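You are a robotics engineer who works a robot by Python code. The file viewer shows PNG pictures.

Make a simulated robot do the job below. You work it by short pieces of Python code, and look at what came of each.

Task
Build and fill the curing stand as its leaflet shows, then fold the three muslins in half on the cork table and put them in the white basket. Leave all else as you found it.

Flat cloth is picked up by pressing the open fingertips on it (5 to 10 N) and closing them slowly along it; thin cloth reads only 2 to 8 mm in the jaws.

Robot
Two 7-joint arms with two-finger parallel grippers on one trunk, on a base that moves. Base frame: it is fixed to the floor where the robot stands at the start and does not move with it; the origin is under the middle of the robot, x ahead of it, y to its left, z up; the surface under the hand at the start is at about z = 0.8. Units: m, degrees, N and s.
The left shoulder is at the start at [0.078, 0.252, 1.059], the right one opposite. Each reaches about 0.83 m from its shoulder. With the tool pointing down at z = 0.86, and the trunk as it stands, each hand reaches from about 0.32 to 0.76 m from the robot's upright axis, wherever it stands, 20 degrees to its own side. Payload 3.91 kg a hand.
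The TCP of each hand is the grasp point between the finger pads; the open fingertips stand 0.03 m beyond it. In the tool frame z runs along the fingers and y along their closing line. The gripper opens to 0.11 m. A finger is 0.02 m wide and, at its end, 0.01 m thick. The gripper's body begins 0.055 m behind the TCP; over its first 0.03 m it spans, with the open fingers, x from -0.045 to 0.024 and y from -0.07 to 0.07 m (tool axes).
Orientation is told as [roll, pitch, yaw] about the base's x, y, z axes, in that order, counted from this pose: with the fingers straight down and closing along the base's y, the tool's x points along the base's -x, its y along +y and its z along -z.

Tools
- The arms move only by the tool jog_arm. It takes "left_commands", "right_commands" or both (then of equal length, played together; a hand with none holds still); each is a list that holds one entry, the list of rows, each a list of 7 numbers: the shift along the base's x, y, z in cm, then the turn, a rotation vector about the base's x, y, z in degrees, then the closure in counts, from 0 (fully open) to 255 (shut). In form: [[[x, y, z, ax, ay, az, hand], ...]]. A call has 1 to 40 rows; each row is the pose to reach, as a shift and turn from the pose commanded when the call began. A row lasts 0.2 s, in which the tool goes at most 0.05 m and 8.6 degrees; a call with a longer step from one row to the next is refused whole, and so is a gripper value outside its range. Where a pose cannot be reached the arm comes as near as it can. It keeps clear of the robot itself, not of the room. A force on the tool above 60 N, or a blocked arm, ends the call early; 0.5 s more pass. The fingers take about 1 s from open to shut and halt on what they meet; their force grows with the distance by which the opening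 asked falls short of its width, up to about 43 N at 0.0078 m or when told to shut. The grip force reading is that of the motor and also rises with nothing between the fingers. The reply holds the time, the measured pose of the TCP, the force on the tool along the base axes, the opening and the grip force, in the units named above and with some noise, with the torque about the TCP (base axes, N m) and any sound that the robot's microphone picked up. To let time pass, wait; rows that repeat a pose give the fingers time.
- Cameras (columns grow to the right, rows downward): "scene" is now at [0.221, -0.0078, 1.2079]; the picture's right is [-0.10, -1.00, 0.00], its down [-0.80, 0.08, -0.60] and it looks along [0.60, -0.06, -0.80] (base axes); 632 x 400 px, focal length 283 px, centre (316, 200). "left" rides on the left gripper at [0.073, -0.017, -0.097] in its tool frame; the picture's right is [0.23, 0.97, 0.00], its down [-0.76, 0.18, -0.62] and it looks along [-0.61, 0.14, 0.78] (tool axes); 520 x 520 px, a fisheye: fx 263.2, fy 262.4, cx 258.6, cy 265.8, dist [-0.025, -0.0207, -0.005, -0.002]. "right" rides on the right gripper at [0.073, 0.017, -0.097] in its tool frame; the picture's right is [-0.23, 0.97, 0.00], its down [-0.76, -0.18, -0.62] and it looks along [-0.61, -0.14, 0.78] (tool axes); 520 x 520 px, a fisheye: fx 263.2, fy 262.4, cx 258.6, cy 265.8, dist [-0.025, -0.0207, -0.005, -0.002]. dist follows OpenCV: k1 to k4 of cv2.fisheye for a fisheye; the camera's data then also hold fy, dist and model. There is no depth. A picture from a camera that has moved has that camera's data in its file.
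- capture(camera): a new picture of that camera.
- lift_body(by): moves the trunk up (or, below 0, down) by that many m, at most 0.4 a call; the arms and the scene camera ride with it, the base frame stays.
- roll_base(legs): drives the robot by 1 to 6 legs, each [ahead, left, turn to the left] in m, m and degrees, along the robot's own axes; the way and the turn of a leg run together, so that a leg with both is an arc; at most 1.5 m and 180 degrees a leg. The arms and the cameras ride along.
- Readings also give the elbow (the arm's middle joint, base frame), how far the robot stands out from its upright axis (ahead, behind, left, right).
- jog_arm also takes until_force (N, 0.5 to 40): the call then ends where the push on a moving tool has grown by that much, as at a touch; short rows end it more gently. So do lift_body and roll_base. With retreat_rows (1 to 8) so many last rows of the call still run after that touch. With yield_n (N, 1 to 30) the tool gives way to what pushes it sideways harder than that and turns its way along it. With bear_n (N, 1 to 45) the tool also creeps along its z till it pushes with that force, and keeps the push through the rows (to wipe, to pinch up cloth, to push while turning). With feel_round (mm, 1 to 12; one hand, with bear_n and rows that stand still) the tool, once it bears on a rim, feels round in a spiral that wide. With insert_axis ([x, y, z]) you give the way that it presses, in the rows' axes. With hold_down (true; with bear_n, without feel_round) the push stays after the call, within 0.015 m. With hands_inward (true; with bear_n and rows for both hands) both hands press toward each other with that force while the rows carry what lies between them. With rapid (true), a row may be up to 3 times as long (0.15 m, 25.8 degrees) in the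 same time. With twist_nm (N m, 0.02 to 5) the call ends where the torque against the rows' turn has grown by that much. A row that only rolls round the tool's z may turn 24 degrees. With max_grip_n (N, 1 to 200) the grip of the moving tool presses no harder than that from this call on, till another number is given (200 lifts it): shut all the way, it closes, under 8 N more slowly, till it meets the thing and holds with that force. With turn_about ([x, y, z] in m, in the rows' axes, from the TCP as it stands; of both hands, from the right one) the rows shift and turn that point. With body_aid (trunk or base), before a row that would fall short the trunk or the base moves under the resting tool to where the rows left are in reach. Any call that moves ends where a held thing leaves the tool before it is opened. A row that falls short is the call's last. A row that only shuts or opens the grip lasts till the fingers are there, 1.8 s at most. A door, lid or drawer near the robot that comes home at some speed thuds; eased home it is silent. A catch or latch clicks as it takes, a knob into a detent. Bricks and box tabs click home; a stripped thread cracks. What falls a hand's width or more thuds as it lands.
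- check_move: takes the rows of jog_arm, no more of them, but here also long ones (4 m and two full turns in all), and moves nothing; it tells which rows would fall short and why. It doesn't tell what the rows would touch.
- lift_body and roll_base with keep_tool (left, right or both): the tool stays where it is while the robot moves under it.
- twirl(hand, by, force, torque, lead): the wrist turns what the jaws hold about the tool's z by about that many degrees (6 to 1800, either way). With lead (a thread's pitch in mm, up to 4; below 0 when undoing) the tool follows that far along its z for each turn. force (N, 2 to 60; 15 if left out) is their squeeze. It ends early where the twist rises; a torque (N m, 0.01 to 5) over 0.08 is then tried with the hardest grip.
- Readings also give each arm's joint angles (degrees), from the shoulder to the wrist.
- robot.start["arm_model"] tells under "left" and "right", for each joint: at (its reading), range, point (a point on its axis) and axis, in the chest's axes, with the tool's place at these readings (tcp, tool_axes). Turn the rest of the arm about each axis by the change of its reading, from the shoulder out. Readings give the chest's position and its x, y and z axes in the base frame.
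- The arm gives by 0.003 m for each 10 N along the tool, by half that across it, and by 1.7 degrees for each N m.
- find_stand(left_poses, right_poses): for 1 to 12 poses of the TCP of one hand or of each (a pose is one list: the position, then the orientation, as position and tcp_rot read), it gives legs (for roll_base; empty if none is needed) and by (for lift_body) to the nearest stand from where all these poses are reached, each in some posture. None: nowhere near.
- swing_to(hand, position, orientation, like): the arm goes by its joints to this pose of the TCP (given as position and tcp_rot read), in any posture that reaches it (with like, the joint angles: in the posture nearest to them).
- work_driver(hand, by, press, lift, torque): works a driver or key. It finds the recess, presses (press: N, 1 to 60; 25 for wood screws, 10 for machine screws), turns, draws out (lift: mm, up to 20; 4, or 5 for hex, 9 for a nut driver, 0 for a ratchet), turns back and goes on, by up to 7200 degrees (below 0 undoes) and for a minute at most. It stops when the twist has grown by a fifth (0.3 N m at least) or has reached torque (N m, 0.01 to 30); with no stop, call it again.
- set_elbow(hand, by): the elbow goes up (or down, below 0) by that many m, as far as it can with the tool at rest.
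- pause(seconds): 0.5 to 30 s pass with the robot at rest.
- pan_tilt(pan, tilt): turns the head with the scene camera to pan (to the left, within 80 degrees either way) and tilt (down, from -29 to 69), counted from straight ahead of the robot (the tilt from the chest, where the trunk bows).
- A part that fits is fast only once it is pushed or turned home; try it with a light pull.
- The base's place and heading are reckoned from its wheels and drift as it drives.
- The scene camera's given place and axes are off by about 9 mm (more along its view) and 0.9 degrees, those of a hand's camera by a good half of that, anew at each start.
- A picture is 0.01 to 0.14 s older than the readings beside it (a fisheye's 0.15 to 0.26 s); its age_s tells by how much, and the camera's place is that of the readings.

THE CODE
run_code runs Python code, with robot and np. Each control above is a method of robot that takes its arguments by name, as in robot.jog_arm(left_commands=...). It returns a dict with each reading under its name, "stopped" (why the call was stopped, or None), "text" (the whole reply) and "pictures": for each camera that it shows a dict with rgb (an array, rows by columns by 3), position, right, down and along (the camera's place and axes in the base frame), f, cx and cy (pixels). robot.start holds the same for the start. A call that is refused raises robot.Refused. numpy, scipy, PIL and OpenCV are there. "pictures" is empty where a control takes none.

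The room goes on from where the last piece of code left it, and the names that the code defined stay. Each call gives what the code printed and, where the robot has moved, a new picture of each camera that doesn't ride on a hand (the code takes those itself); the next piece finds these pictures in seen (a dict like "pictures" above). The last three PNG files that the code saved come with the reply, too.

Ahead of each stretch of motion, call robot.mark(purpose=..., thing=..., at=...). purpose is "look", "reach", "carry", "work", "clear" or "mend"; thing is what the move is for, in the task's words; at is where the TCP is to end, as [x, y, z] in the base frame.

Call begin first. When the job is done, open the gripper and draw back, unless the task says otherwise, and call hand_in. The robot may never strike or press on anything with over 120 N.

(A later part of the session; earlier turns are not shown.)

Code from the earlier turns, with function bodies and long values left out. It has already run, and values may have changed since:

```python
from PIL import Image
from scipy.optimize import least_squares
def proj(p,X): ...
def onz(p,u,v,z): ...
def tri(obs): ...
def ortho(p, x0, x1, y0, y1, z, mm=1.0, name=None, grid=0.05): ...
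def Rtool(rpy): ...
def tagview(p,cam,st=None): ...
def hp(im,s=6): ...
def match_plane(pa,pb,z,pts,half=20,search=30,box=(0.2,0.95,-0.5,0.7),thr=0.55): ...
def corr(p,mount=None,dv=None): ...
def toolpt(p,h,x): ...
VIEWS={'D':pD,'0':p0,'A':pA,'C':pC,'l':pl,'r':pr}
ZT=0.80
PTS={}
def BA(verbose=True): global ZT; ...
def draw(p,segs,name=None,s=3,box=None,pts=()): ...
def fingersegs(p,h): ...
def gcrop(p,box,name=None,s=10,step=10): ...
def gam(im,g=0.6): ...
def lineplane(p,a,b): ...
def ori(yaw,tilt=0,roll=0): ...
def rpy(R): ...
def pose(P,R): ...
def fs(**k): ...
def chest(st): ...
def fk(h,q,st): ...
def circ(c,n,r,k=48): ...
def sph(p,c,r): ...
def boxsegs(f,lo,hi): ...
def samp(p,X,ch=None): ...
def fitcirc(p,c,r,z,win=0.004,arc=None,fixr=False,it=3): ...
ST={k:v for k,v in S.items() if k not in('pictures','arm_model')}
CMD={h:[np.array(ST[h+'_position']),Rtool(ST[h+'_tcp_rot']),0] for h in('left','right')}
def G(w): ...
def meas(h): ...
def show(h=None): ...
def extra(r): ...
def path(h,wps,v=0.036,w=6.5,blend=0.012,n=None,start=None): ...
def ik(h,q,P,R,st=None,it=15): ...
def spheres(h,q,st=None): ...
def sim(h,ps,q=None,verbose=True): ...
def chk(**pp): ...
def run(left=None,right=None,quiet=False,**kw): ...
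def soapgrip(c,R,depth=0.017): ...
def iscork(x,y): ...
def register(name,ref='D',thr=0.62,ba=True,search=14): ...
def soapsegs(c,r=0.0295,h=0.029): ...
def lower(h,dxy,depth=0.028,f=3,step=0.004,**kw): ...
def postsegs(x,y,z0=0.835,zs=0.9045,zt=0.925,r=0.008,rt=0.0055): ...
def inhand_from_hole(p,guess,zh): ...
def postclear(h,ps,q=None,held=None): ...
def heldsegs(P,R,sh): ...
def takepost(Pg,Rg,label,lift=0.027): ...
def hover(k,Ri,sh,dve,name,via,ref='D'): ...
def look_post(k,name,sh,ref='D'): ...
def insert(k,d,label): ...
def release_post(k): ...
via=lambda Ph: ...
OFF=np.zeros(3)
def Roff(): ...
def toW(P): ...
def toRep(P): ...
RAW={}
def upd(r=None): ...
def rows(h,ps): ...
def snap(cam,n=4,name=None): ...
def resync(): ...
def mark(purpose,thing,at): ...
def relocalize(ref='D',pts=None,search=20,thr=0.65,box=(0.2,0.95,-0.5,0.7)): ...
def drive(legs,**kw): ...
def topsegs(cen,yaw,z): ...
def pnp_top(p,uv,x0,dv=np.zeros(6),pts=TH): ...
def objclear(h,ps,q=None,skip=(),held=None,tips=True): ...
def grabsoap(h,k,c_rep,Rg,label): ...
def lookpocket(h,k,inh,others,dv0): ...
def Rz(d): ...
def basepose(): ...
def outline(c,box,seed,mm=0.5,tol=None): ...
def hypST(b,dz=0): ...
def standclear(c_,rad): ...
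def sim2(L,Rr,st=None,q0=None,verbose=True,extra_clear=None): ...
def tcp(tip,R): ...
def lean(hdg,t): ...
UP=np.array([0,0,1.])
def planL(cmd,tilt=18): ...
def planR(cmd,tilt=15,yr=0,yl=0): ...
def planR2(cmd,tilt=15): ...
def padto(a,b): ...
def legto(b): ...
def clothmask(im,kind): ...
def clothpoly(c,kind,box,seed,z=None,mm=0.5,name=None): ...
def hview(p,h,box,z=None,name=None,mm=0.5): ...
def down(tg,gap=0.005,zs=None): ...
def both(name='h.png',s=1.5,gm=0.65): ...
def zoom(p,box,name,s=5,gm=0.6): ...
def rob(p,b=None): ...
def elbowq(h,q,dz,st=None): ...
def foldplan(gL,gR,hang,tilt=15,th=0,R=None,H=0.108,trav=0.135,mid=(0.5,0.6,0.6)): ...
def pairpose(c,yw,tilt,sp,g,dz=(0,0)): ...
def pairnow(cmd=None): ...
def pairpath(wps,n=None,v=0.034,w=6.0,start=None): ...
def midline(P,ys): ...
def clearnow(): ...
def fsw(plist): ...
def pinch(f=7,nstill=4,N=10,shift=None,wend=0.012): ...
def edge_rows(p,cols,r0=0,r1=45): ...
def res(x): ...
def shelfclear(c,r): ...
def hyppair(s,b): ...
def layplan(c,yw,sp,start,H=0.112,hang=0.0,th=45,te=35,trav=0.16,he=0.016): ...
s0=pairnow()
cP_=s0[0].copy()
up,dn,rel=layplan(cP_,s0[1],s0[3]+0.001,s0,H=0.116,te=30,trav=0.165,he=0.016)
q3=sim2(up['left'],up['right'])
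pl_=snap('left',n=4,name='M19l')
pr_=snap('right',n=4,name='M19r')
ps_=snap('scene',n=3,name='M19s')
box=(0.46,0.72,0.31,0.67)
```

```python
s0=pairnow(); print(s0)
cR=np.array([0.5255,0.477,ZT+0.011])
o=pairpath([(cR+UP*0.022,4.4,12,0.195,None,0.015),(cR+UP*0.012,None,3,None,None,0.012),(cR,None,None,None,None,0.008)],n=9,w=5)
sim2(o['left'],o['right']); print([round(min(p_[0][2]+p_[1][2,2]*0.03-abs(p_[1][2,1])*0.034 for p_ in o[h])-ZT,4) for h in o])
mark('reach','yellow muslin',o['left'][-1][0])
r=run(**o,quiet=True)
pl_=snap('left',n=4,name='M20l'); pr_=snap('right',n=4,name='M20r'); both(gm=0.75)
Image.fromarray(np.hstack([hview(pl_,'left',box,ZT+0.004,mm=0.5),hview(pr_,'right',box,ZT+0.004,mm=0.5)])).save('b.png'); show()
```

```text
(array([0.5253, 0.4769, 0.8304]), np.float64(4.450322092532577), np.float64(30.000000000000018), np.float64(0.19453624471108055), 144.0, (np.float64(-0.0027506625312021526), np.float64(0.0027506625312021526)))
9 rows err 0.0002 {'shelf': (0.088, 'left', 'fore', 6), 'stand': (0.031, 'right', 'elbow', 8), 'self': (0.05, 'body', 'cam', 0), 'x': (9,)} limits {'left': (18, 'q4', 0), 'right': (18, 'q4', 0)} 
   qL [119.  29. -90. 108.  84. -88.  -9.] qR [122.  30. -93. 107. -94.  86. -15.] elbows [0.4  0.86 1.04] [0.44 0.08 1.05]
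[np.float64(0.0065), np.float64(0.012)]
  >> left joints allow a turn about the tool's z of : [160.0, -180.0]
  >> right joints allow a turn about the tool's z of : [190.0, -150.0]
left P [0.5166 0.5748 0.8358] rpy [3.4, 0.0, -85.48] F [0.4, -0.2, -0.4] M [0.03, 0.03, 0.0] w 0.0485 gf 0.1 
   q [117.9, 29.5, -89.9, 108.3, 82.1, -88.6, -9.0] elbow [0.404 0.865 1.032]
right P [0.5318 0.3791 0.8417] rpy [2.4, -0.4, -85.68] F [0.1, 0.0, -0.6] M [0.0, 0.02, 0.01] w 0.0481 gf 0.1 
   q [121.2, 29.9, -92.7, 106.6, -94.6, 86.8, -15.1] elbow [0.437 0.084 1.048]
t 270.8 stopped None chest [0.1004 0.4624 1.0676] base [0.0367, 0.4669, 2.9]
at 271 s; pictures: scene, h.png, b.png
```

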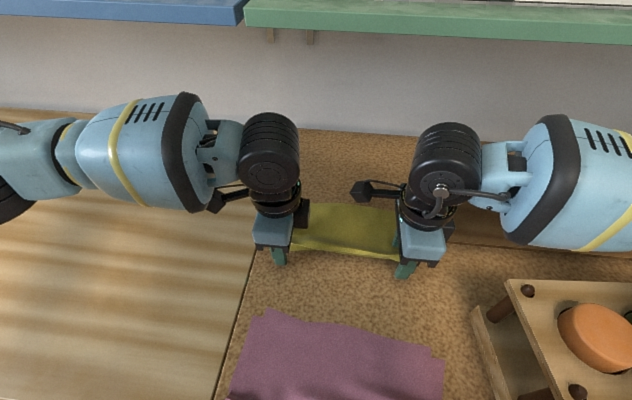

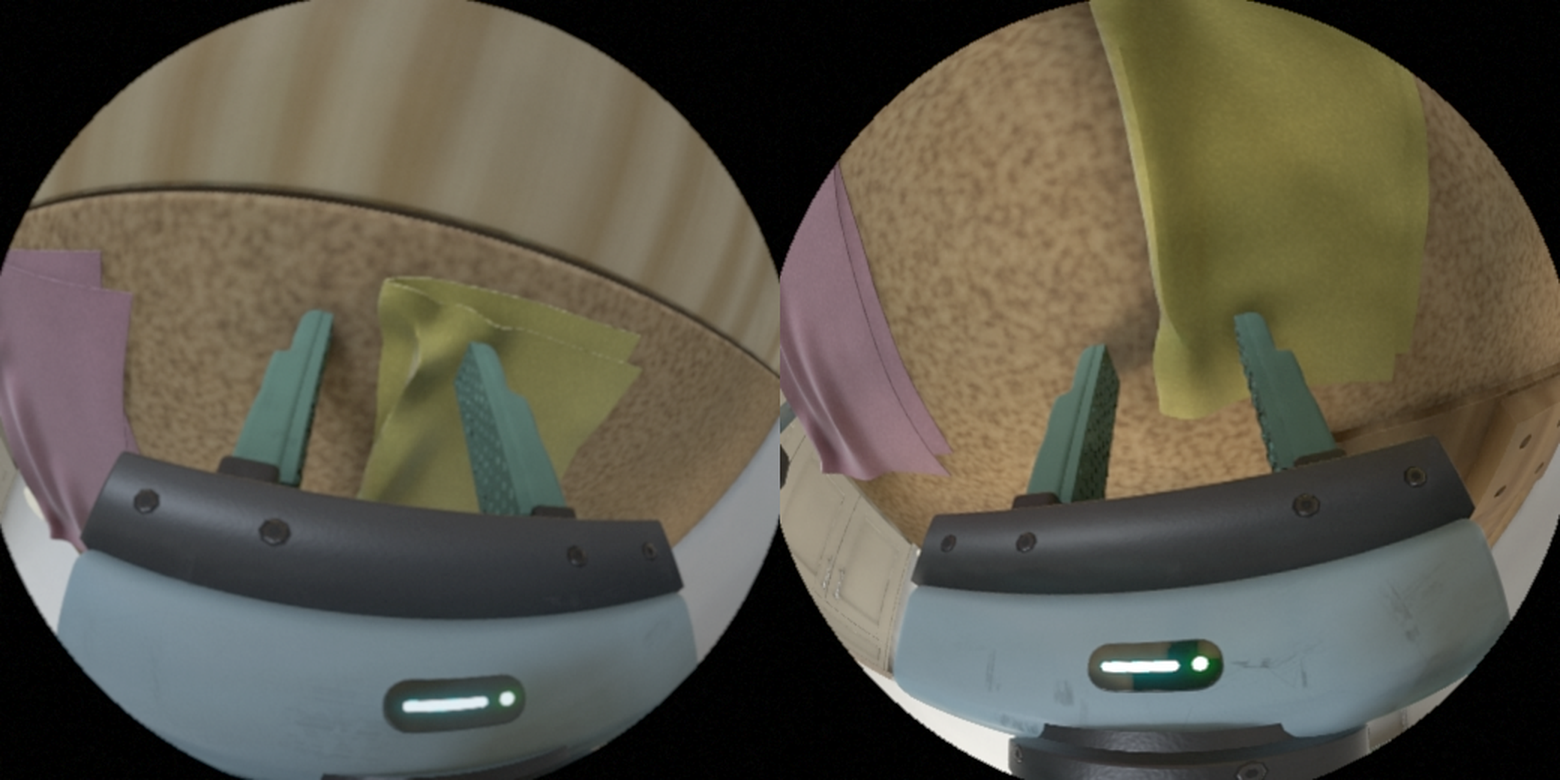

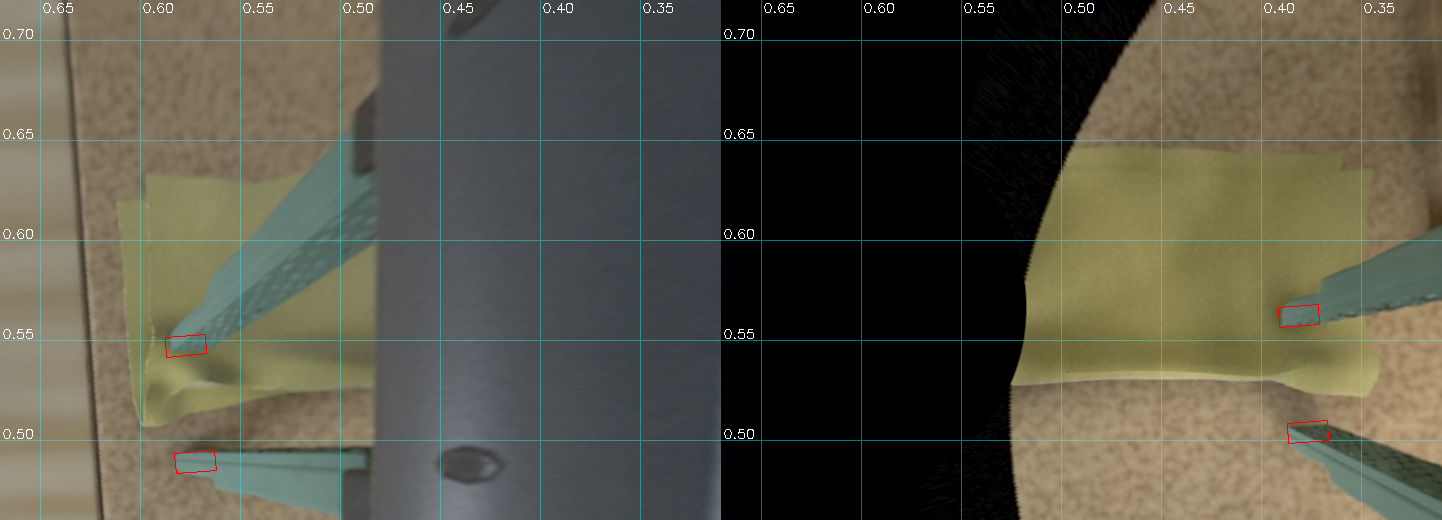

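```python
def pinch(f=7,nstill=4,N=10,shift=None,wend=0.012):
    o={}
    for h in('left','right'):
        P,R,g=CMD[h]; w0=0.11*(1-g/255); ws=list(np.linspace(w0,wend,N)[1:])+[0]
        sh=np.zeros(3) if shift is None else np.array(shift[h])
        o[h]=[(P,R,g)]*nstill+[(P+sh*(w0-max(w,0.005))/2,R,G(w)) for k,w in enumerate(ws)]; o[h]+=[o[h][-1]]
    return run(**o,bear_n=f)
f=Rz(4.4)@np.array([1.,0,0])
mark('work','yellow muslin',CMD['left'][0])
r=pinch(f=5,nstill=5,N=5,shift={'left':f*0.35,'right':f*0.9})
pl_=snap('left',n=4,name='M21l'); pr_=snap('right',n=4,name='M21r'); both(gm=0.75)
Image.fromarray(np.hstack([hview(pl_,'left',box,ZT+0.004,mm=0.5),hview(pr_,'right',box,ZT+0.004,mm=0.5)])).save('b.png')
```

```text
>> left joints allow a turn about the tool's z of : [160.0, -180.0]
  >> right joints allow a turn about the tool's z of : [190.0, -150.0]
left P [0.5247 0.5748 0.8332] rpy [3.2, 0.0, -85.18] F [-0.1, -0.5, 4.6] M [0.01, 0.02, -0.02] w 0.0115 gf 3.1 
   q [117.4, 29.0, -89.7, 106.2, 81.9, -88.5, -10.3] elbow [0.405 0.862 1.03 ]
right P [0.5513 0.3807 0.837 ] rpy [2.8, -0.2, -85.48] F [0.5, -0.2, 4.7] M [0.01, 0.04, 0.01] w 0.0089 gf 12.9 
   q [120.5, 28.7, -92.7, 102.2, -95.3, 86.1, -18.4] elbow [0.439 0.091 1.045]
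t 274.1 stopped None chest [0.0999 0.4624 1.0677] base [0.0368, 0.4669, 2.9]
at 275 s; pictures: scene, h.png, b.png
```

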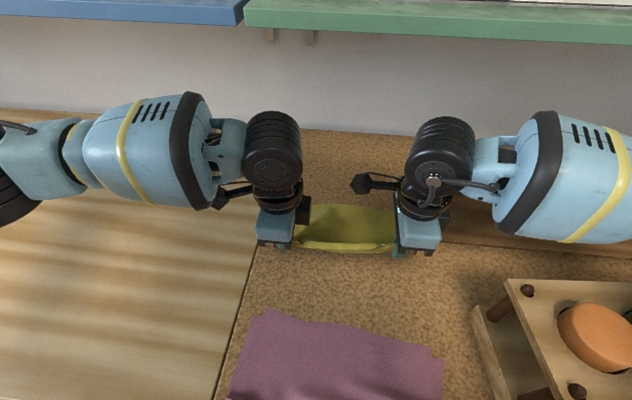

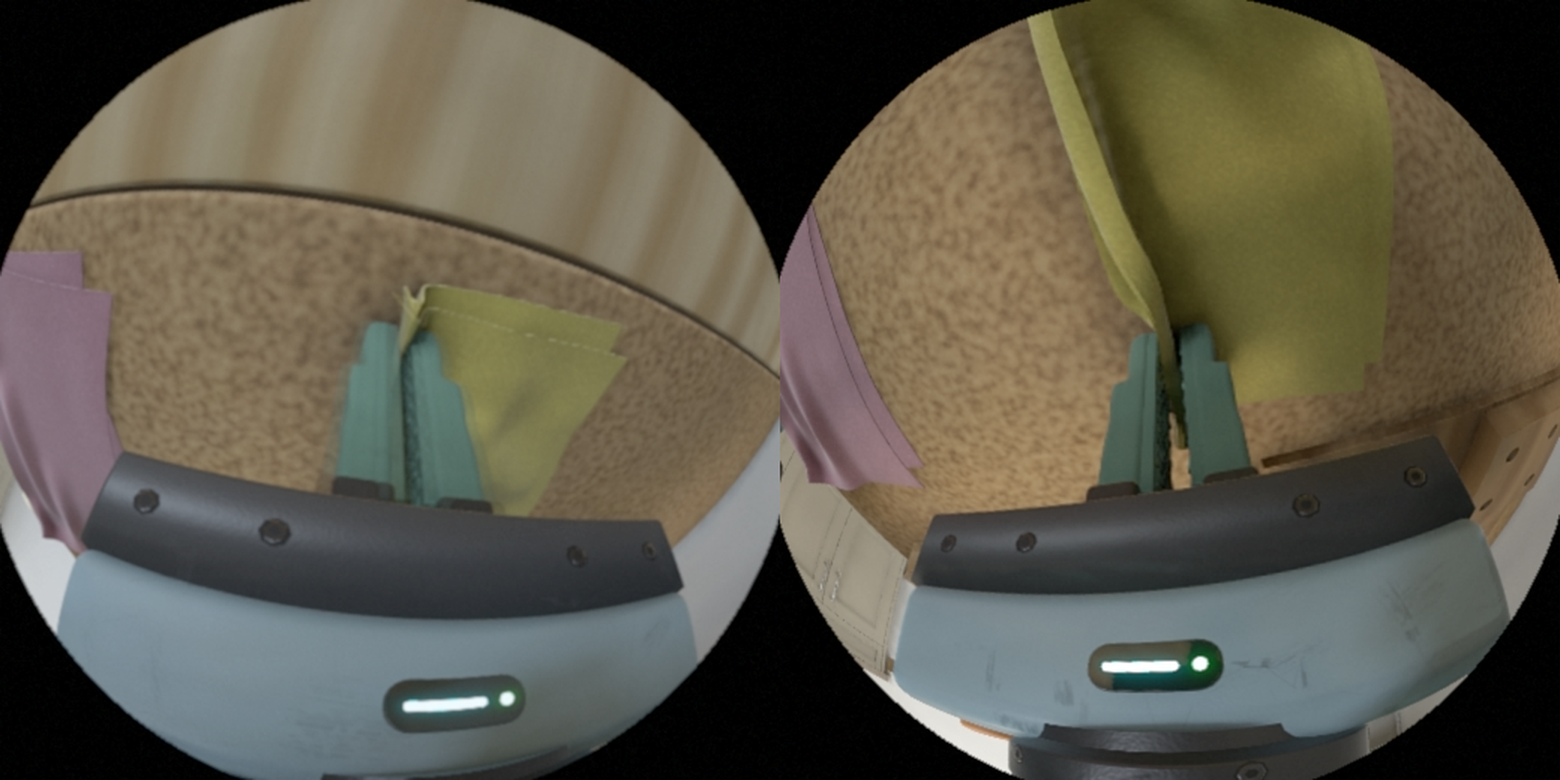

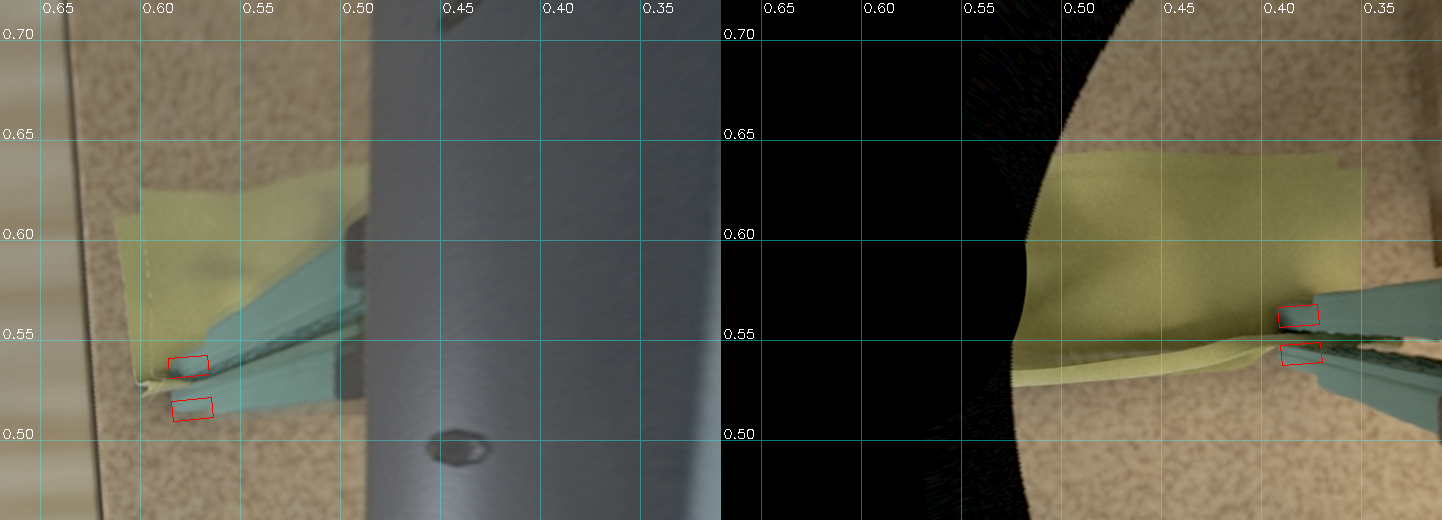

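```python
s0=pairnow(); print(s0); hb=basepose()[2]
cg=np.array([0.535,s0[0][1],ZT+0.135])
o=pairpath([(s0[0]+UP*0.012,None,None,s0[3]-0.001,255,0.012),(s0[0]+UP*0.07+[0.012,0,0],s0[1]+(hb-s0[1])*0.4,15,None,None,0.025),(cg,hb,35,None,None,0.025)],start=s0,w=5)
sim2(o['left'],o['right']); chk(**o)
mark('carry','yellow muslin',[0.76,0.07,1.2])
r=run(**o); clearnow()
pl_=snap('left',n=3,name='M22l'); pr_=snap('right',n=3,name='M22r'); both(gm=0.75); ps_=snap('scene',n=3,name='M22s')
```

```text
(array([0.5396, 0.4778, 0.8051]), np.float64(7.735759361431628), np.float64(2.9900914140564874), np.float64(0.19604124919406435), 255.0, (np.float64(-0.0018946106786399963), np.float64(0.0018946106786399963)))
10 rows err 0.0002 {'shelf': (0.076, 'right', 'wrist', 2), 'stand': (0.024, 'right', 'elbow', 0), 'self': (0.05, 'body', 'cam', 9), 'x': (9,)} limits {'left': (16, 'q4', 9), 'right': (16, 'q4', 9)} 
   qL [131.  32. -87. 128.  65. -95.   4.] qR [ 134.   33.  -90.  128. -113.   92.    4.] elbows [0.39 0.88 1.1 ] [0.42 0.07 1.12]
check: every row is in reach
  >> left joints allow a turn about the tool's z of : [180.0, -180.0]
  >> right joints allow a turn about the tool's z of : [180.0, -180.0]
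left P [0.5137 0.5744 0.9584] rpy [34.9, 0.5, -87.68] F [1.9, 0.5, -0.1] M [-0.09, 0.21, -0.06] w 0.0022 gf 18.4 
   q [130.0, 31.8, -87.0, 127.6, 64.6, -95.1, 3.8] elbow [0.395 0.877 1.101]
right P [0.522  0.3795 0.9614] rpy [34.8, -0.2, -87.68] F [-0.2, -0.6, -0.3] M [0.09, -0.03, 0.06] w 0.0067 gf 19.1 
   q [132.4, 33.0, -88.8, 128.0, -114.0, 93.1, 4.0] elbow [0.423 0.067 1.112]
t 277.2 stopped None chest [0.0999 0.4623 1.0709] base [0.0368, 0.4669, 2.9]
clear (stand, shelf) {'left': ((0.258, 'body'), (0.089, 'body')), 'right': ((0.086, 'body'), (0.093, 'body'))}
at 278 s; pictures: scene, h.png
```

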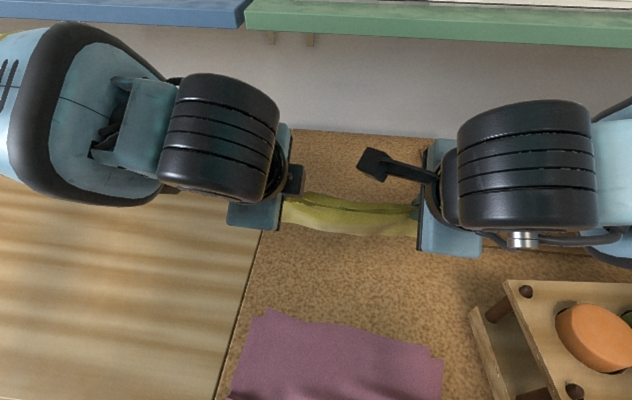

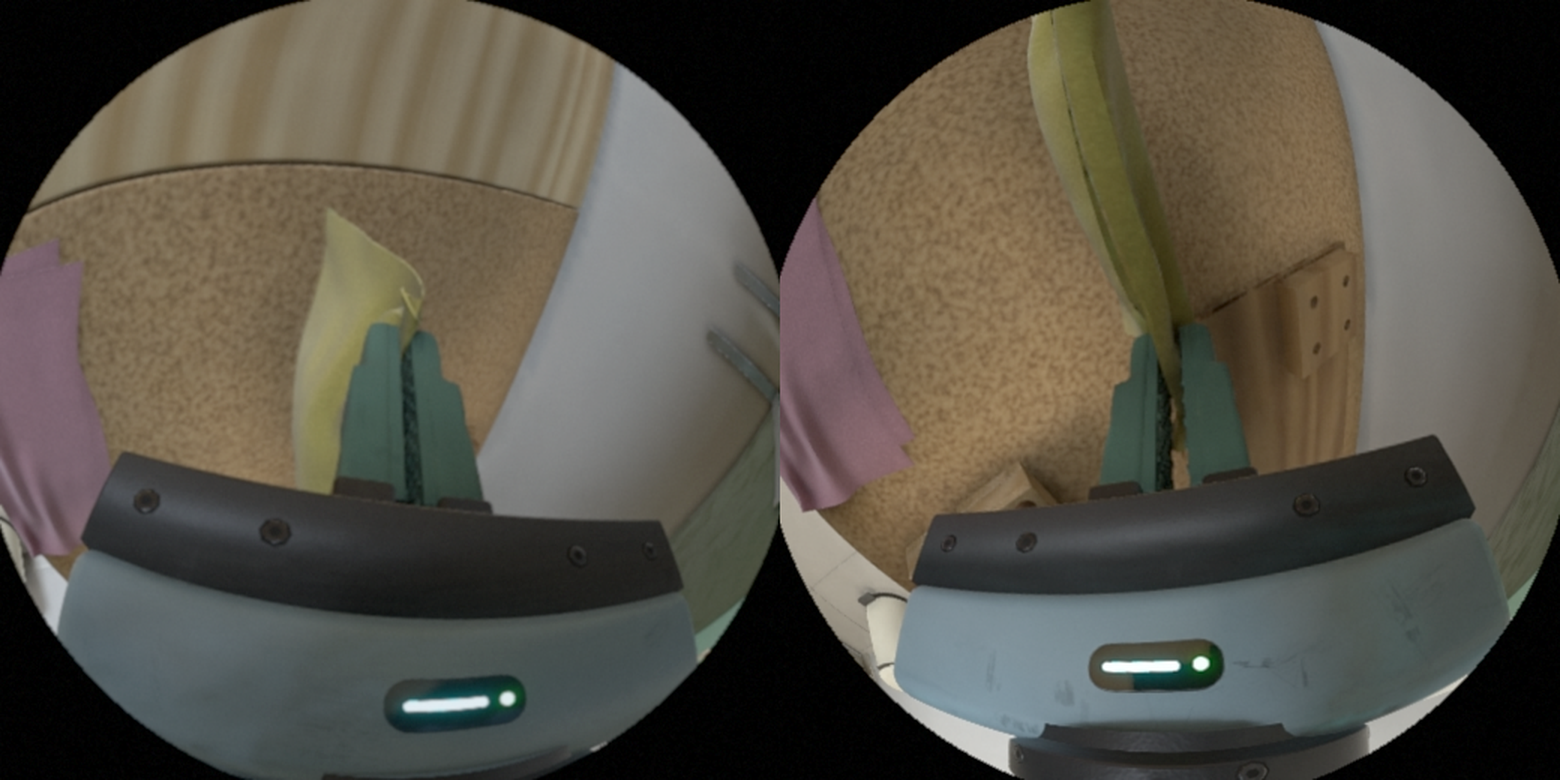

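```python
print(RAW['trunk travel left (down, up)'])
r=robot.lift_body(by=0.185); upd(r); extra(r); resync(); show(); print(r['text'][-420:]); print(pairnow()); clearnow()
for h in('left','right'): print(h,'shoulder',fk(h,ST[h+'_joint angles'],ST)[2][:3].round(3).tolist())
pl_=snap('left',n=2,name='M23l'); pr_=snap('right',n=2,name='M23r'); both(gm=0.75)
```

```text
[-0.32, 0.194]
left P [0.5148 0.5743 1.1417] rpy [34.9, 0.2, -87.68] F [2.1, 0.6, -0.1] M [-0.09, 0.23, -0.06] w 0.0022 gf 17.8 
   q [93.8, 29.4, -75.6, 115.1, 55.3, -97.7, -11.4] elbow [0.337 0.863 1.23 ]
right P [0.5229 0.3796 1.1443] rpy [34.5, -0.2, -87.88] F [0.0, -0.3, 0.3] M [0.05, 0.02, 0.02] w 0.0067 gf 20.1 
   q [99.9, 31.3, -81.9, 115.2, -120.4, 93.1, -8.9] elbow [0.367 0.073 1.26 ]
t 280.7 stopped None chest [0.0316 0.4596 1.2555] base [0.0368, 0.4669, 2.9]
 0.0067
right_finger_force: 20.1
right_joint angles: [99.9, 31.3, -81.9, 115.2, -120.4, 93.1, -8.9]
right_elbow: [0.3661, 0.0849, 1.2601]
trunk travel left (down, up): [-0.505, 0.009]
robot x, y, heading: [0.0368, 0.4669, 2.9]
stands out: [0.51, 0.28, 0.46, 0.46]
chest position: [0.0277, 0.4684, 1.2555]
chest axes: [[0.9854, 0.049, -0.1628], [-0.0496, 0.9988, 0.0], [0.1626, 0.008, 0.9867]]
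head pan, tilt: [7.9, 47.9]
(array([0.5359, 0.4776, 1.1183]), np.float64(2.3266674041494912), np.float64(34.69927980865617), np.float64(0.19507300710346398), np.float64(255.0), (np.float64(-0.0012403856719696016), np.float64(0.0012403856719696016)))
clear (stand, shelf) {'left': ((0.349, 'body'), (0.104, 'body')), 'right': ((0.237, 'body'), (0.11, 'body'))}
left shoulder [[0.044, 0.642, 1.252], [0.041, 0.712, 1.252], [0.125, 0.765, 1.244]]
right shoulder [[0.059, 0.279, 1.252], [0.062, 0.209, 1.252], [0.149, 0.16, 1.253]]
at 282 s; pictures: scene, h.png
```

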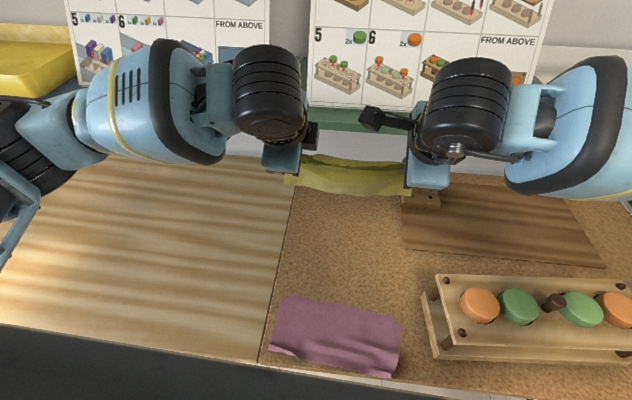

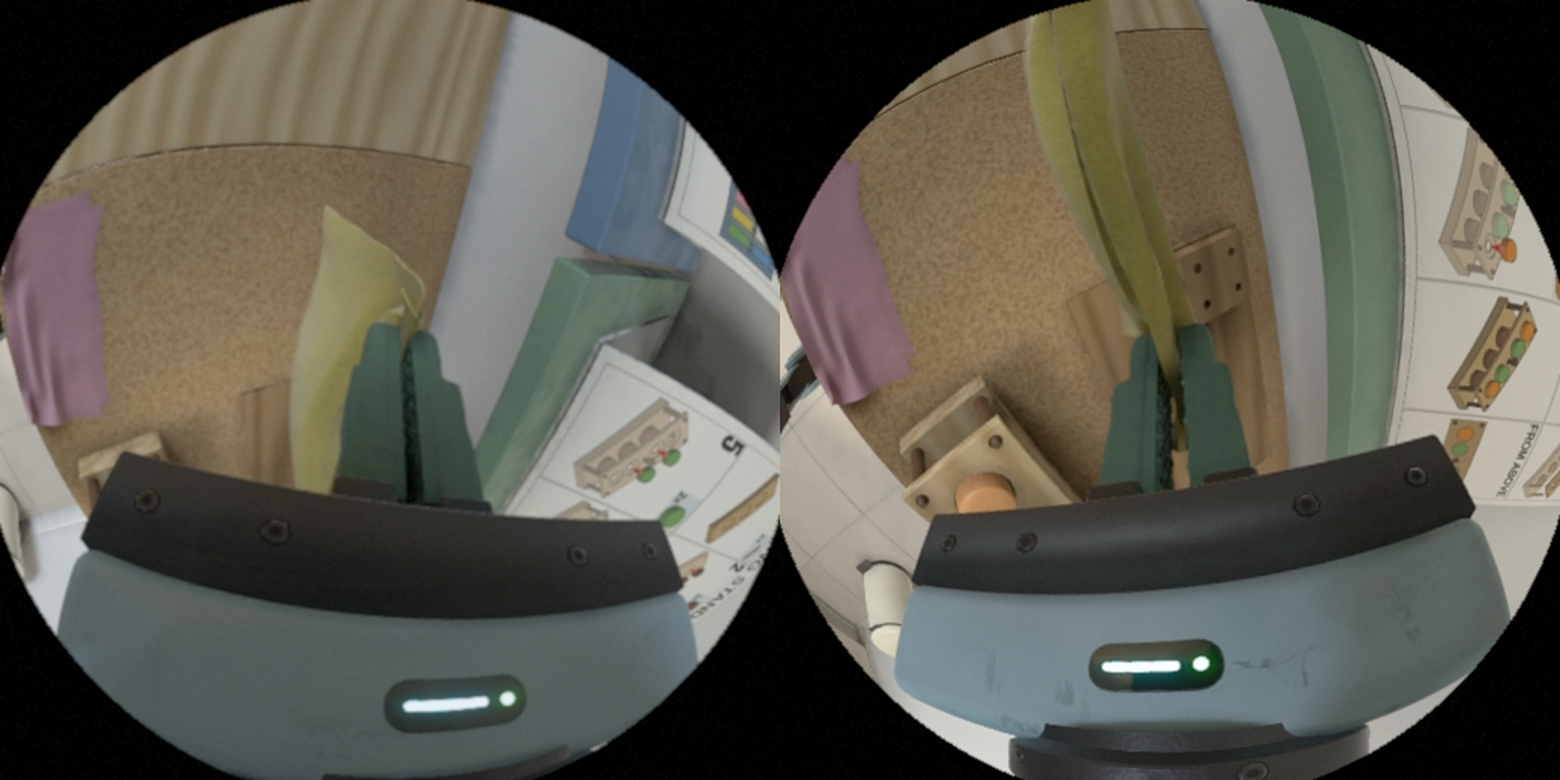

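```python
ps_=snap('scene',n=6,name='M23s'); print(ps_['position'],ps_['along'])
zoom(ps_,(500,10,632,130),'a.png',7,0.9); zoom(VIEWS['A'],(490,55,632,185),'b.png',7,0.9); zoom(VIEWS['C'],(0,50,200,180),'c.png',6,0.9)
s0=pairnow(); hb=basepose()[2]
o=pairpath([(np.array([0.537,s0[0][1],1.345]),hb,48,None,None,0.03)],start=s0)
q=sim2(o['left'],o['right']); chk(**o)
```

```text
[0.1479 0.4765 1.4243] [ 0.6594  0.12   -0.7421]
10 rows err 0.0001 {'shelf': (0.071, 'left', 'finger', 0), 'stand': (0.238, 'right', 'finger', 0), 'self': (0.049, 'body', 'cam', 0), 'x': (9,)} limits {'left': (8, 'q6', 9), 'right': (13, 'q6', 9)} 
   qL [ 115.   25.  -64.  107.   64. -107.  -19.] qR [ 120.   28.  -70.  107. -112.  102.  -17.] elbows [0.33 0.84 1.35] [0.35 0.09 1.37]
check: every row is in reach
at 282 s; pictures: scene, a.png, b.png, c.png
```

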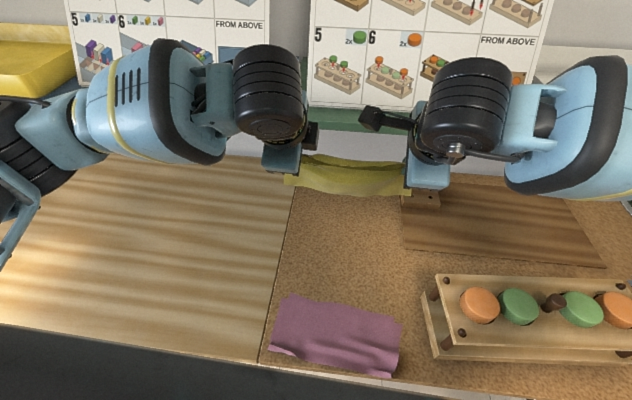

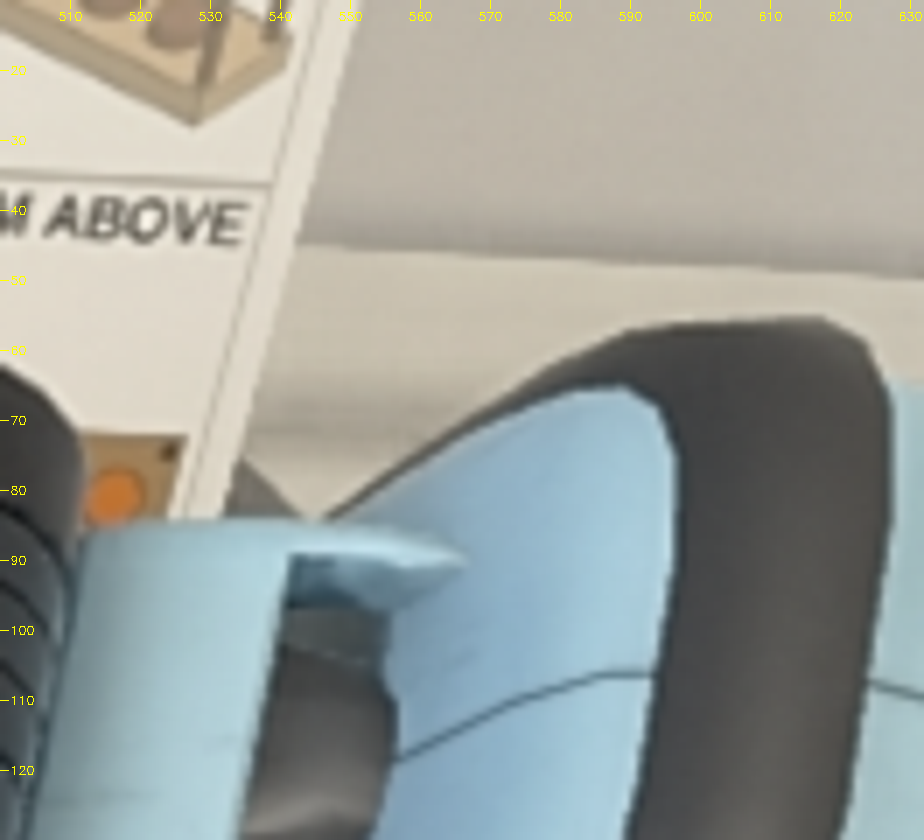

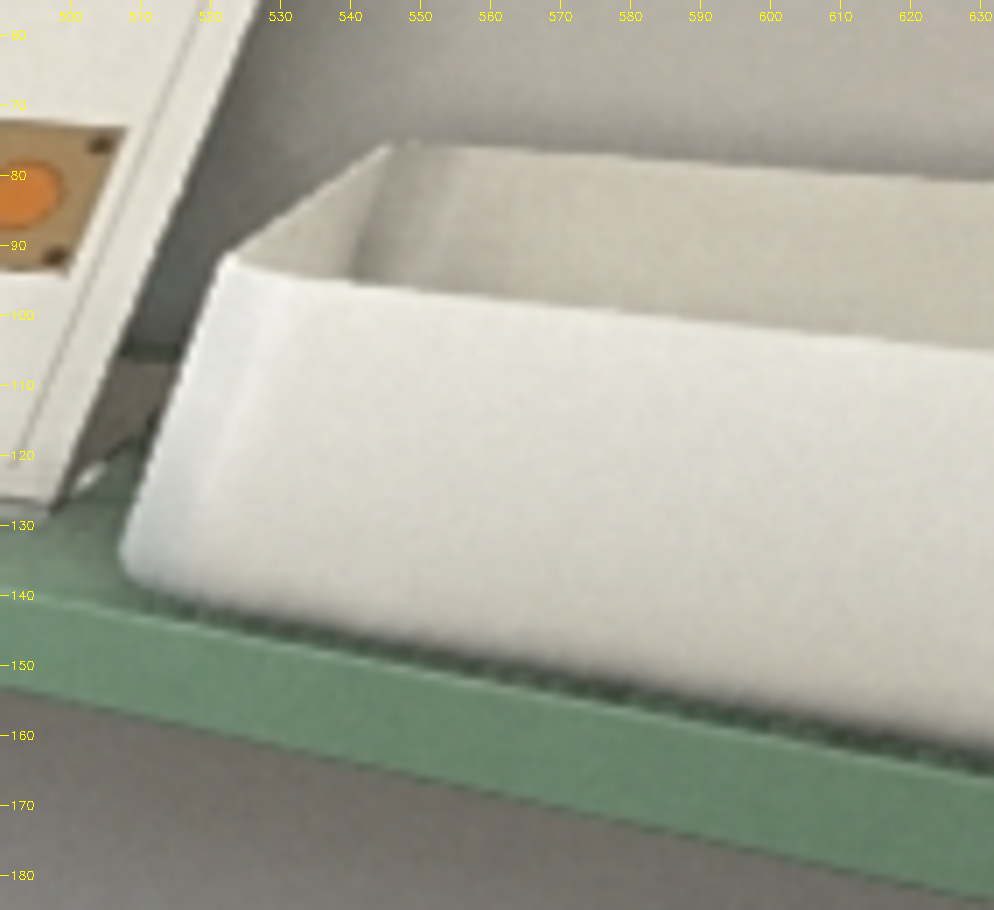

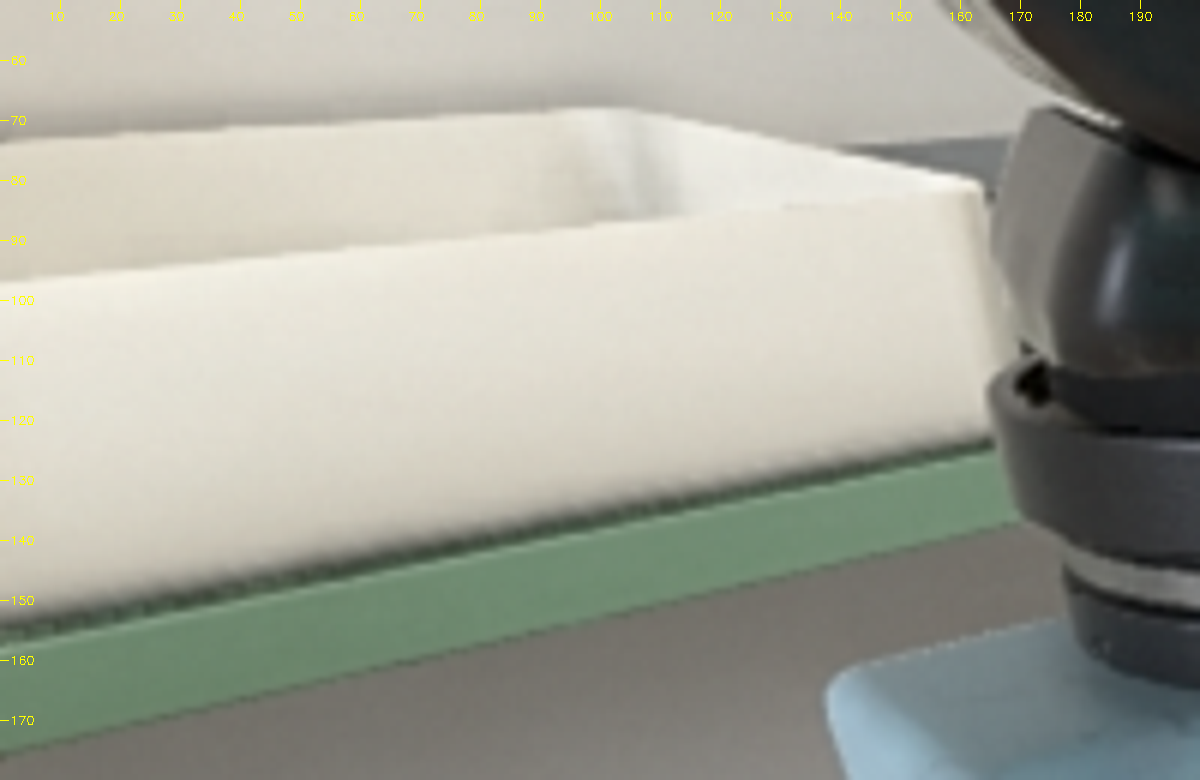

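```python
o=pairpath([(np.array([0.54,s0[0][1],1.345]),hb,52,None,None,0.028)],start=s0)
q=sim2(o['left'],o['right'])
mark('carry','yellow muslin',[0.76,0.07,1.2])
r=run(**o); clearnow()
B4=(0.135,-0.085,4.4)
if not r['stopped']:
    r=drive([legto(B4)]); print(basepose(), pairnow())
pl_=snap('left',n=4,name='M24l'); pr_=snap('right',n=4,name='M24r'); both(gm=0.9); ps_=snap('scene',n=4,name='M24s')
```

```text
10 rows err 0.0001 {'shelf': (0.071, 'left', 'finger', 0), 'stand': (0.238, 'right', 'finger', 0), 'self': (0.049, 'body', 'cam', 0), 'x': (9,)} limits {'left': (9, 'q6', 8), 'right': (14, 'q6', 8)} 
   qL [ 114.   26.  -65.  109.   60. -106.  -18.] qR [ 120.   28.  -71.  110. -116.  101.  -16.] elbows [0.33 0.84 1.34] [0.35 0.09 1.37]
  >> left joints allow a turn about the tool's z of : [160.0, -190.0]
  >> right joints allow a turn about the tool's z of : [190.0, -160.0]
left P [0.5115 0.5741 1.3643] rpy [52.1, 0.2, -87.48] F [2.6, 0.9, -0.1] M [-0.1, 0.22, -0.12] w 0.0022 gf 18.5 
   q [120.2, 27.5, -71.8, 109.2, 64.4, -101.1, -15.3] elbow [0.32  0.852 1.369]
right P [0.5196 0.3795 1.367 ] rpy [52.3, -0.1, -87.08] F [-0.1, -0.1, 0.0] M [0.03, 0.02, 0.03] w 0.0026 gf 18.0 
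   q [119.6, 28.4, -70.7, 109.6, -115.8, 100.9, -16.6] elbow [0.351 0.087 1.366]
t 284.9 stopped None chest [0.0313 0.4597 1.255 ] base [0.0367, 0.4669, 2.9]
clear (stand, shelf) {'left': ((0.499, 'body'), (0.259, 'body')), 'right': ((0.347, 'elbow'), (0.266, 'body'))}
left P [0.5966 0.0257 1.3641] rpy [52.0, 0.2, -86.58] F [2.8, 0.7, -0.1] M [-0.1, 0.23, -0.09] w 0.0022 gf 18.7 
   q [120.1, 27.5, -71.8, 109.2, 64.4, -101.1, -15.3] elbow [0.401 0.301 1.369]
right P [ 0.6079 -0.1688  1.3668] rpy [52.3, -0.1, -86.18] F [-0.3, -0.3, -0.2] M [0.05, -0.01, 0.05] w 0.0026 gf 18.4 
   q [119.6, 28.4, -70.7, 109.6, -115.8, 100.9, -16.6] elbow [ 0.444 -0.463  1.366]
t 290.7 stopped None chest [ 0.1185 -0.0965  1.255 ] base [0.1322, -0.0861, 3.7]
[ 0.1315 -0.0957  3.2238] (array([ 0.6259, -0.07  ,  1.347 ]), np.float64(3.348518452009094), np.float64(52.14875286127102), np.float64(0.19475817409718532), np.float64(255.0), (np.float64(-0.0014119742359220977), np.float64(0.0014119742359220977)))
at 291 s; pictures: scene, h.png
```

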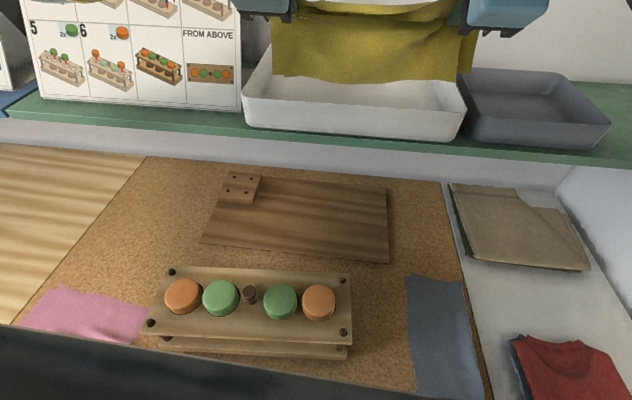

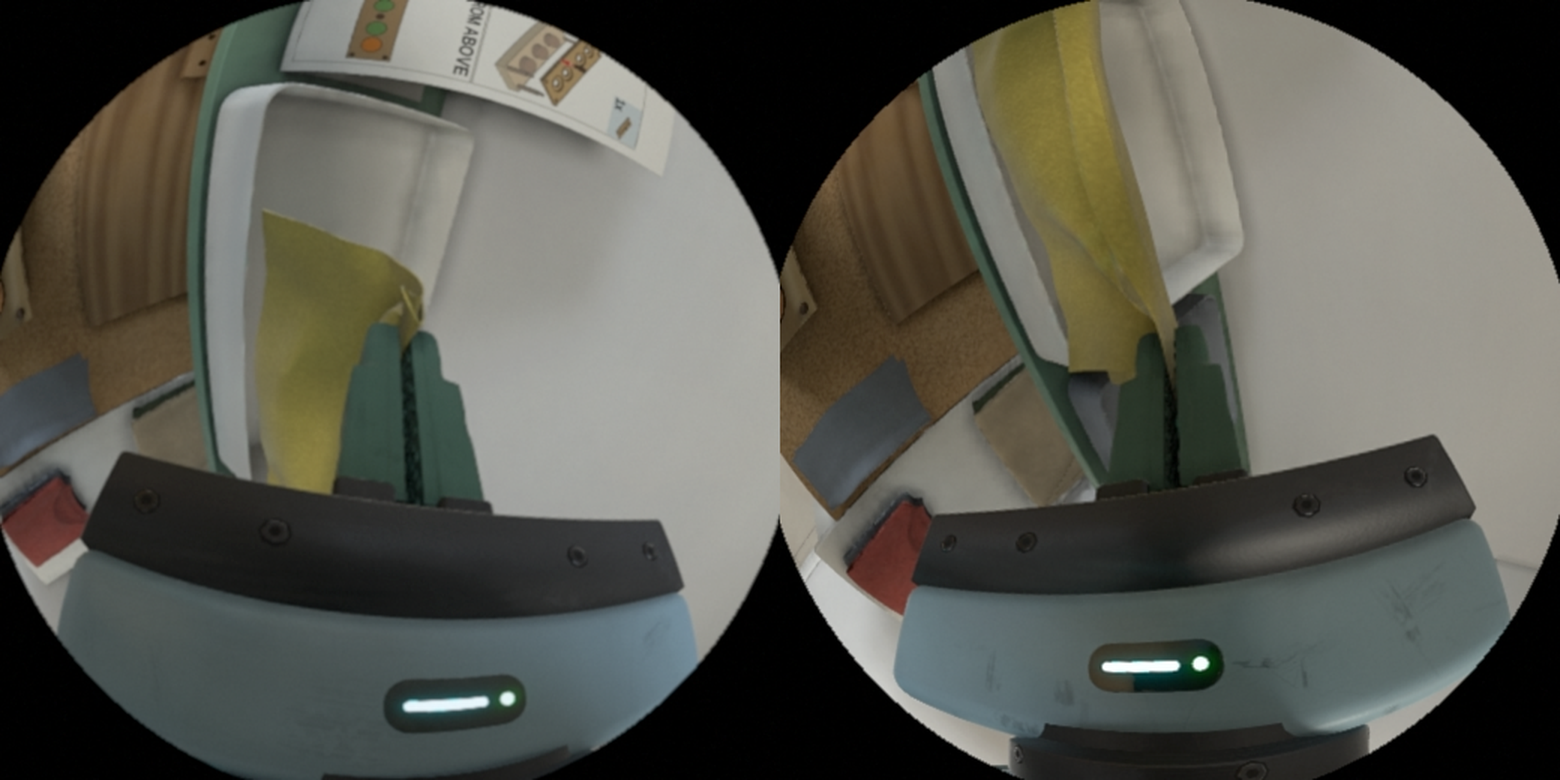

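```python
ptsM=[(x,y) for x in np.arange(0.40,0.92,0.025) for y in np.arange(-0.34,0.60,0.03) if (x<0.59 and x>0.53 and y>-0.2) or (y<-0.12 and y>-0.21 and x<0.6) or (y<-0.21 and x>0.64) or (y>0.35 and x>0.45)]
for ref in('M0s','M23s'):
    off0=OFF.copy()
    try: relocalize(ref,pts=ptsM,search=28,thr=0.5); print(basepose(),OFF)
    except Exception as e: print('fail',e)
    break
ps_=snap('scene',n=6,name='M24s'); pl_=snap('left',n=6,name='M24l'); pr_=snap('right',n=6,name='M24r')
cs=corr(ps_)
print('post tips seen',[onz(cs,u_,v_,0.925).round(3).tolist() for u_,v_ in((150.5,322.5),(172,272),(345.5,281.5),(343,332.5))],'known',[np.round(PTS[k][:2],3).tolist() for k in('NL','FL','FR','NR')])
zoom(ps_,(225,20,485,160),'s.png',5,1.0); zoom(pl_,(110,30,340,260),'a.png',4.5,1.0); zoom(pr_,(80,0,340,280),'b.png',4,1.0)
```

```text
reloc n 79 shift mm [ 1.1261 11.0781] deg -0.04707778824430514 res mm 0.22622151644219324
[ 0.1326 -0.0842  3.1768] [ 0.0012  0.0031 -0.0091]
post tips seen [[0.348, 0.244, 0.925], [0.444, 0.259, 0.925], [0.493, -0.082, 0.925], [0.398, -0.09, 0.925]] known [[0.348, 0.246], [0.445, 0.261], [0.495, -0.075], [0.399, -0.09]]
Traceback (most recent call last):
  File "code132", line 10, in <module>
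    zoom(ps_,(225,20,485,160),'s.png',5,1.0); zoom(pl_,(110,30,340,260),'a.png',4.5,1.0); zoom(pr_,(80,0,340,280),'b.png',4,1.0)
                                              ~~~~^^^^^^^^^^^^^^^^^^^^^^^^^^^^^^^^^^^^^^
  File "code98", line 3, in zoom
    q=dict(p); q['rgb']=(255*(p['rgb']/255.)**gm).astype(np.uint8); gcrop(q,box,name,s)
                                                                    ~~~~~^^^^^^^^^^^^^^
  File "code10", line 3, in gcrop
    im=np.array(Image.fromarray(p['rgb']).crop(box).resize(((box[2]-box[0])*s,(box[3]-box[1])*s),Image.BICUBIC))
                ~~~~~~~~~~~~~~~~~~~~~~~~~~~~~~~~~~~~~~~~~~^^^^^^^^^^^^^^^^^^^^^^^^^^^^^^^^^^^^^^^^^^^^^^^^^^^^^
TypeError: 'float' object cannot be interpreted as an integer
at 291 s; pictures: s.png
```

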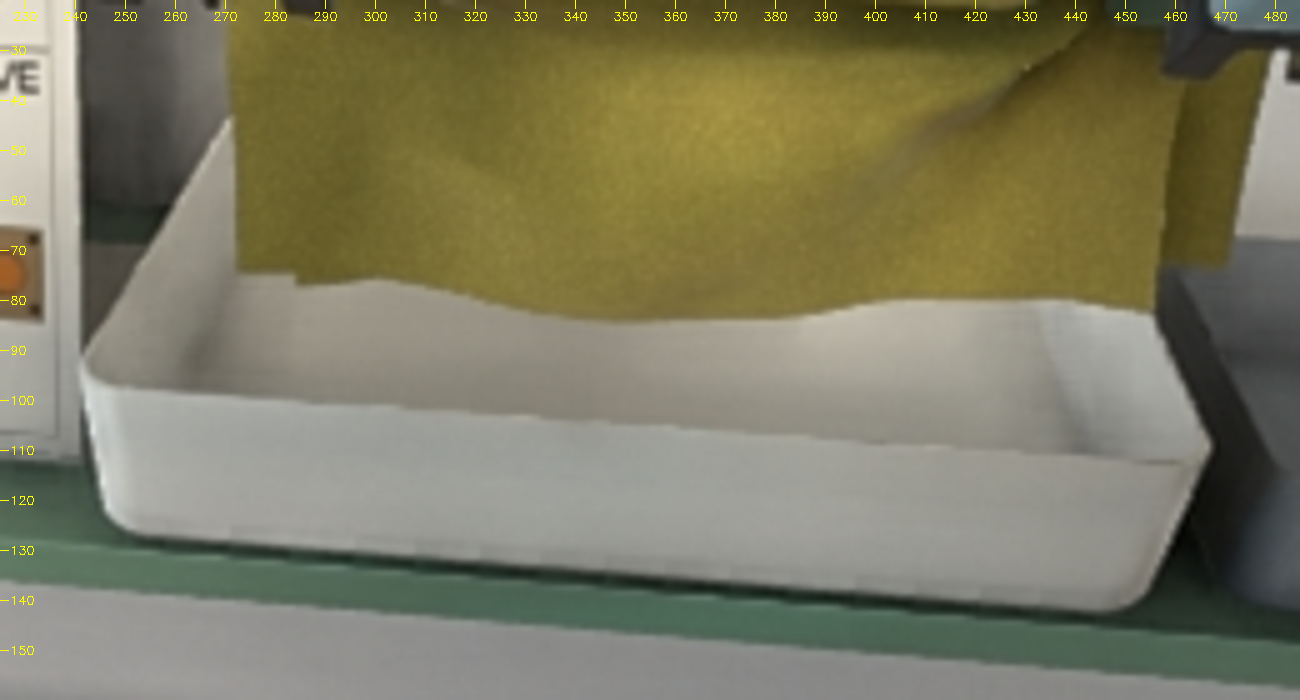

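```python
cl,cr,cA,cC=corr(pl_),corr(pr_),corr(VIEWS['A']),corr(VIEWS['C'])
# points on the rim's edges: (camera,u,v,side)
E=[(cs,260,98.2,'N'),(cs,350,104.5,'N'),(cs,450,112,'N'),(cs,250,77,'L'),(cs,268,47.5,'L'),(cs,458,87,'R'),(cs,465,103.5,'R'),
   (cA,540,95.3,'N'),(cA,630,105,'N'),(cA,560,76,'F'),(cA,630,81,'F'),(cA,535,82.5,'L'),
   (cC,5,96.5,'N'),(cC,140,83.5,'N'),(cC,5,73.5,'F'),(cC,85,68.7,'F'),(cC,120,71.3,'R'),(cC,150,77.5,'R'),
   (cl,253/1.5,200/1.5,'N'),(cl,247/1.5,400/1.5,'N'),(cl,466/1.5,180/1.5,'F'),(cl,440/1.5,270/1.5,'F'),(cl,350/1.5,93/1.5,'L'),(cl,440/1.5,117/1.5,'L'),
   (cr,(1205-780)/1.5,80/1.5,'F'),(cr,(1238-780)/1.5,200/1.5,'F'),(cr,(1200-780)/1.5,286/1.5,'R'),(cr,(1050-780)/1.5,295/1.5,'N'),(cr,(970-780)/1.5,70/1.5,'N')]
def rimpts(x):
    cx,cy,a,hx,hy,z=x; Q=Rz(a); c=np.array([cx,cy,z]); P=lambda i,j:c+Q@[i*hx,j*hy,0]
    return {'N':(P(-1,1),P(-1,-1)),'F':(P(1,1),P(1,-1)),'L':(P(-1,1),P(1,1)),'R':(P(-1,-1),P(1,-1))}
def rres(x):
    S=rimpts(x); out=[]
    for c,u_,v_,s in E:
        a,b=S[s]; o_=np.array(c['position']); d=onz(c,u_,v_,1.0)-o_; d/=np.linalg.norm(d); nrm=np.cross(a-o_,b-o_); nrm/=np.linalg.norm(nrm); out.append(nrm@d*270)
    return np.array(out)
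s=least_squares(rres,[0.8,-0.03,4.4,0.13,0.19,1.2],loss='soft_l1'); BK=s.x; print(BK,np.round(s.fun,1)); print({k:np.round(v,3).tolist() for k,v in rimpts(BK).items()})
def rimsegs(x,z=None,inset=0):
    x=np.array(x); x[3:5]-=inset
    if z: x[5]=z
    return [list(np.linspace(a,b,20)) for a,b in rimpts(x).values()]
sg=rimsegs(BK)+rimsegs(BK,1.147,0.008)
draw(cl,sg,'a.png',3,(110,30,360,340)); draw(cr,sg,'b.png',3,(60,0,360,300)); draw(cs,sg,'s.png',5,(225,20,485,160))
```

```text
[ 0.8047 -0.034   5.0892  0.139   0.1887  1.2017] [-0.1  0.3  1.  -1.1 -0.4 -0.1 -0.7 -0.1  0.1  0.2  0.2 -0.6 -0.3 -0.1 -0.1 -0.2  0.1 -0.   1.   2.  -0.2  0.5  0.3  0.6  0.5 -0.9  0.5 -1.4 -2.3]
{'N': [[0.649, 0.142, 1.202], [0.683, -0.234, 1.202]], 'F': [[0.926, 0.166, 1.202], [0.96, -0.21, 1.202]], 'L': [[0.649, 0.142, 1.202], [0.926, 0.166, 1.202]], 'R': [[0.683, -0.234, 1.202], [0.96, -0.21, 1.202]]}
at 291 s; pictures: a.png, b.png, s.png
```

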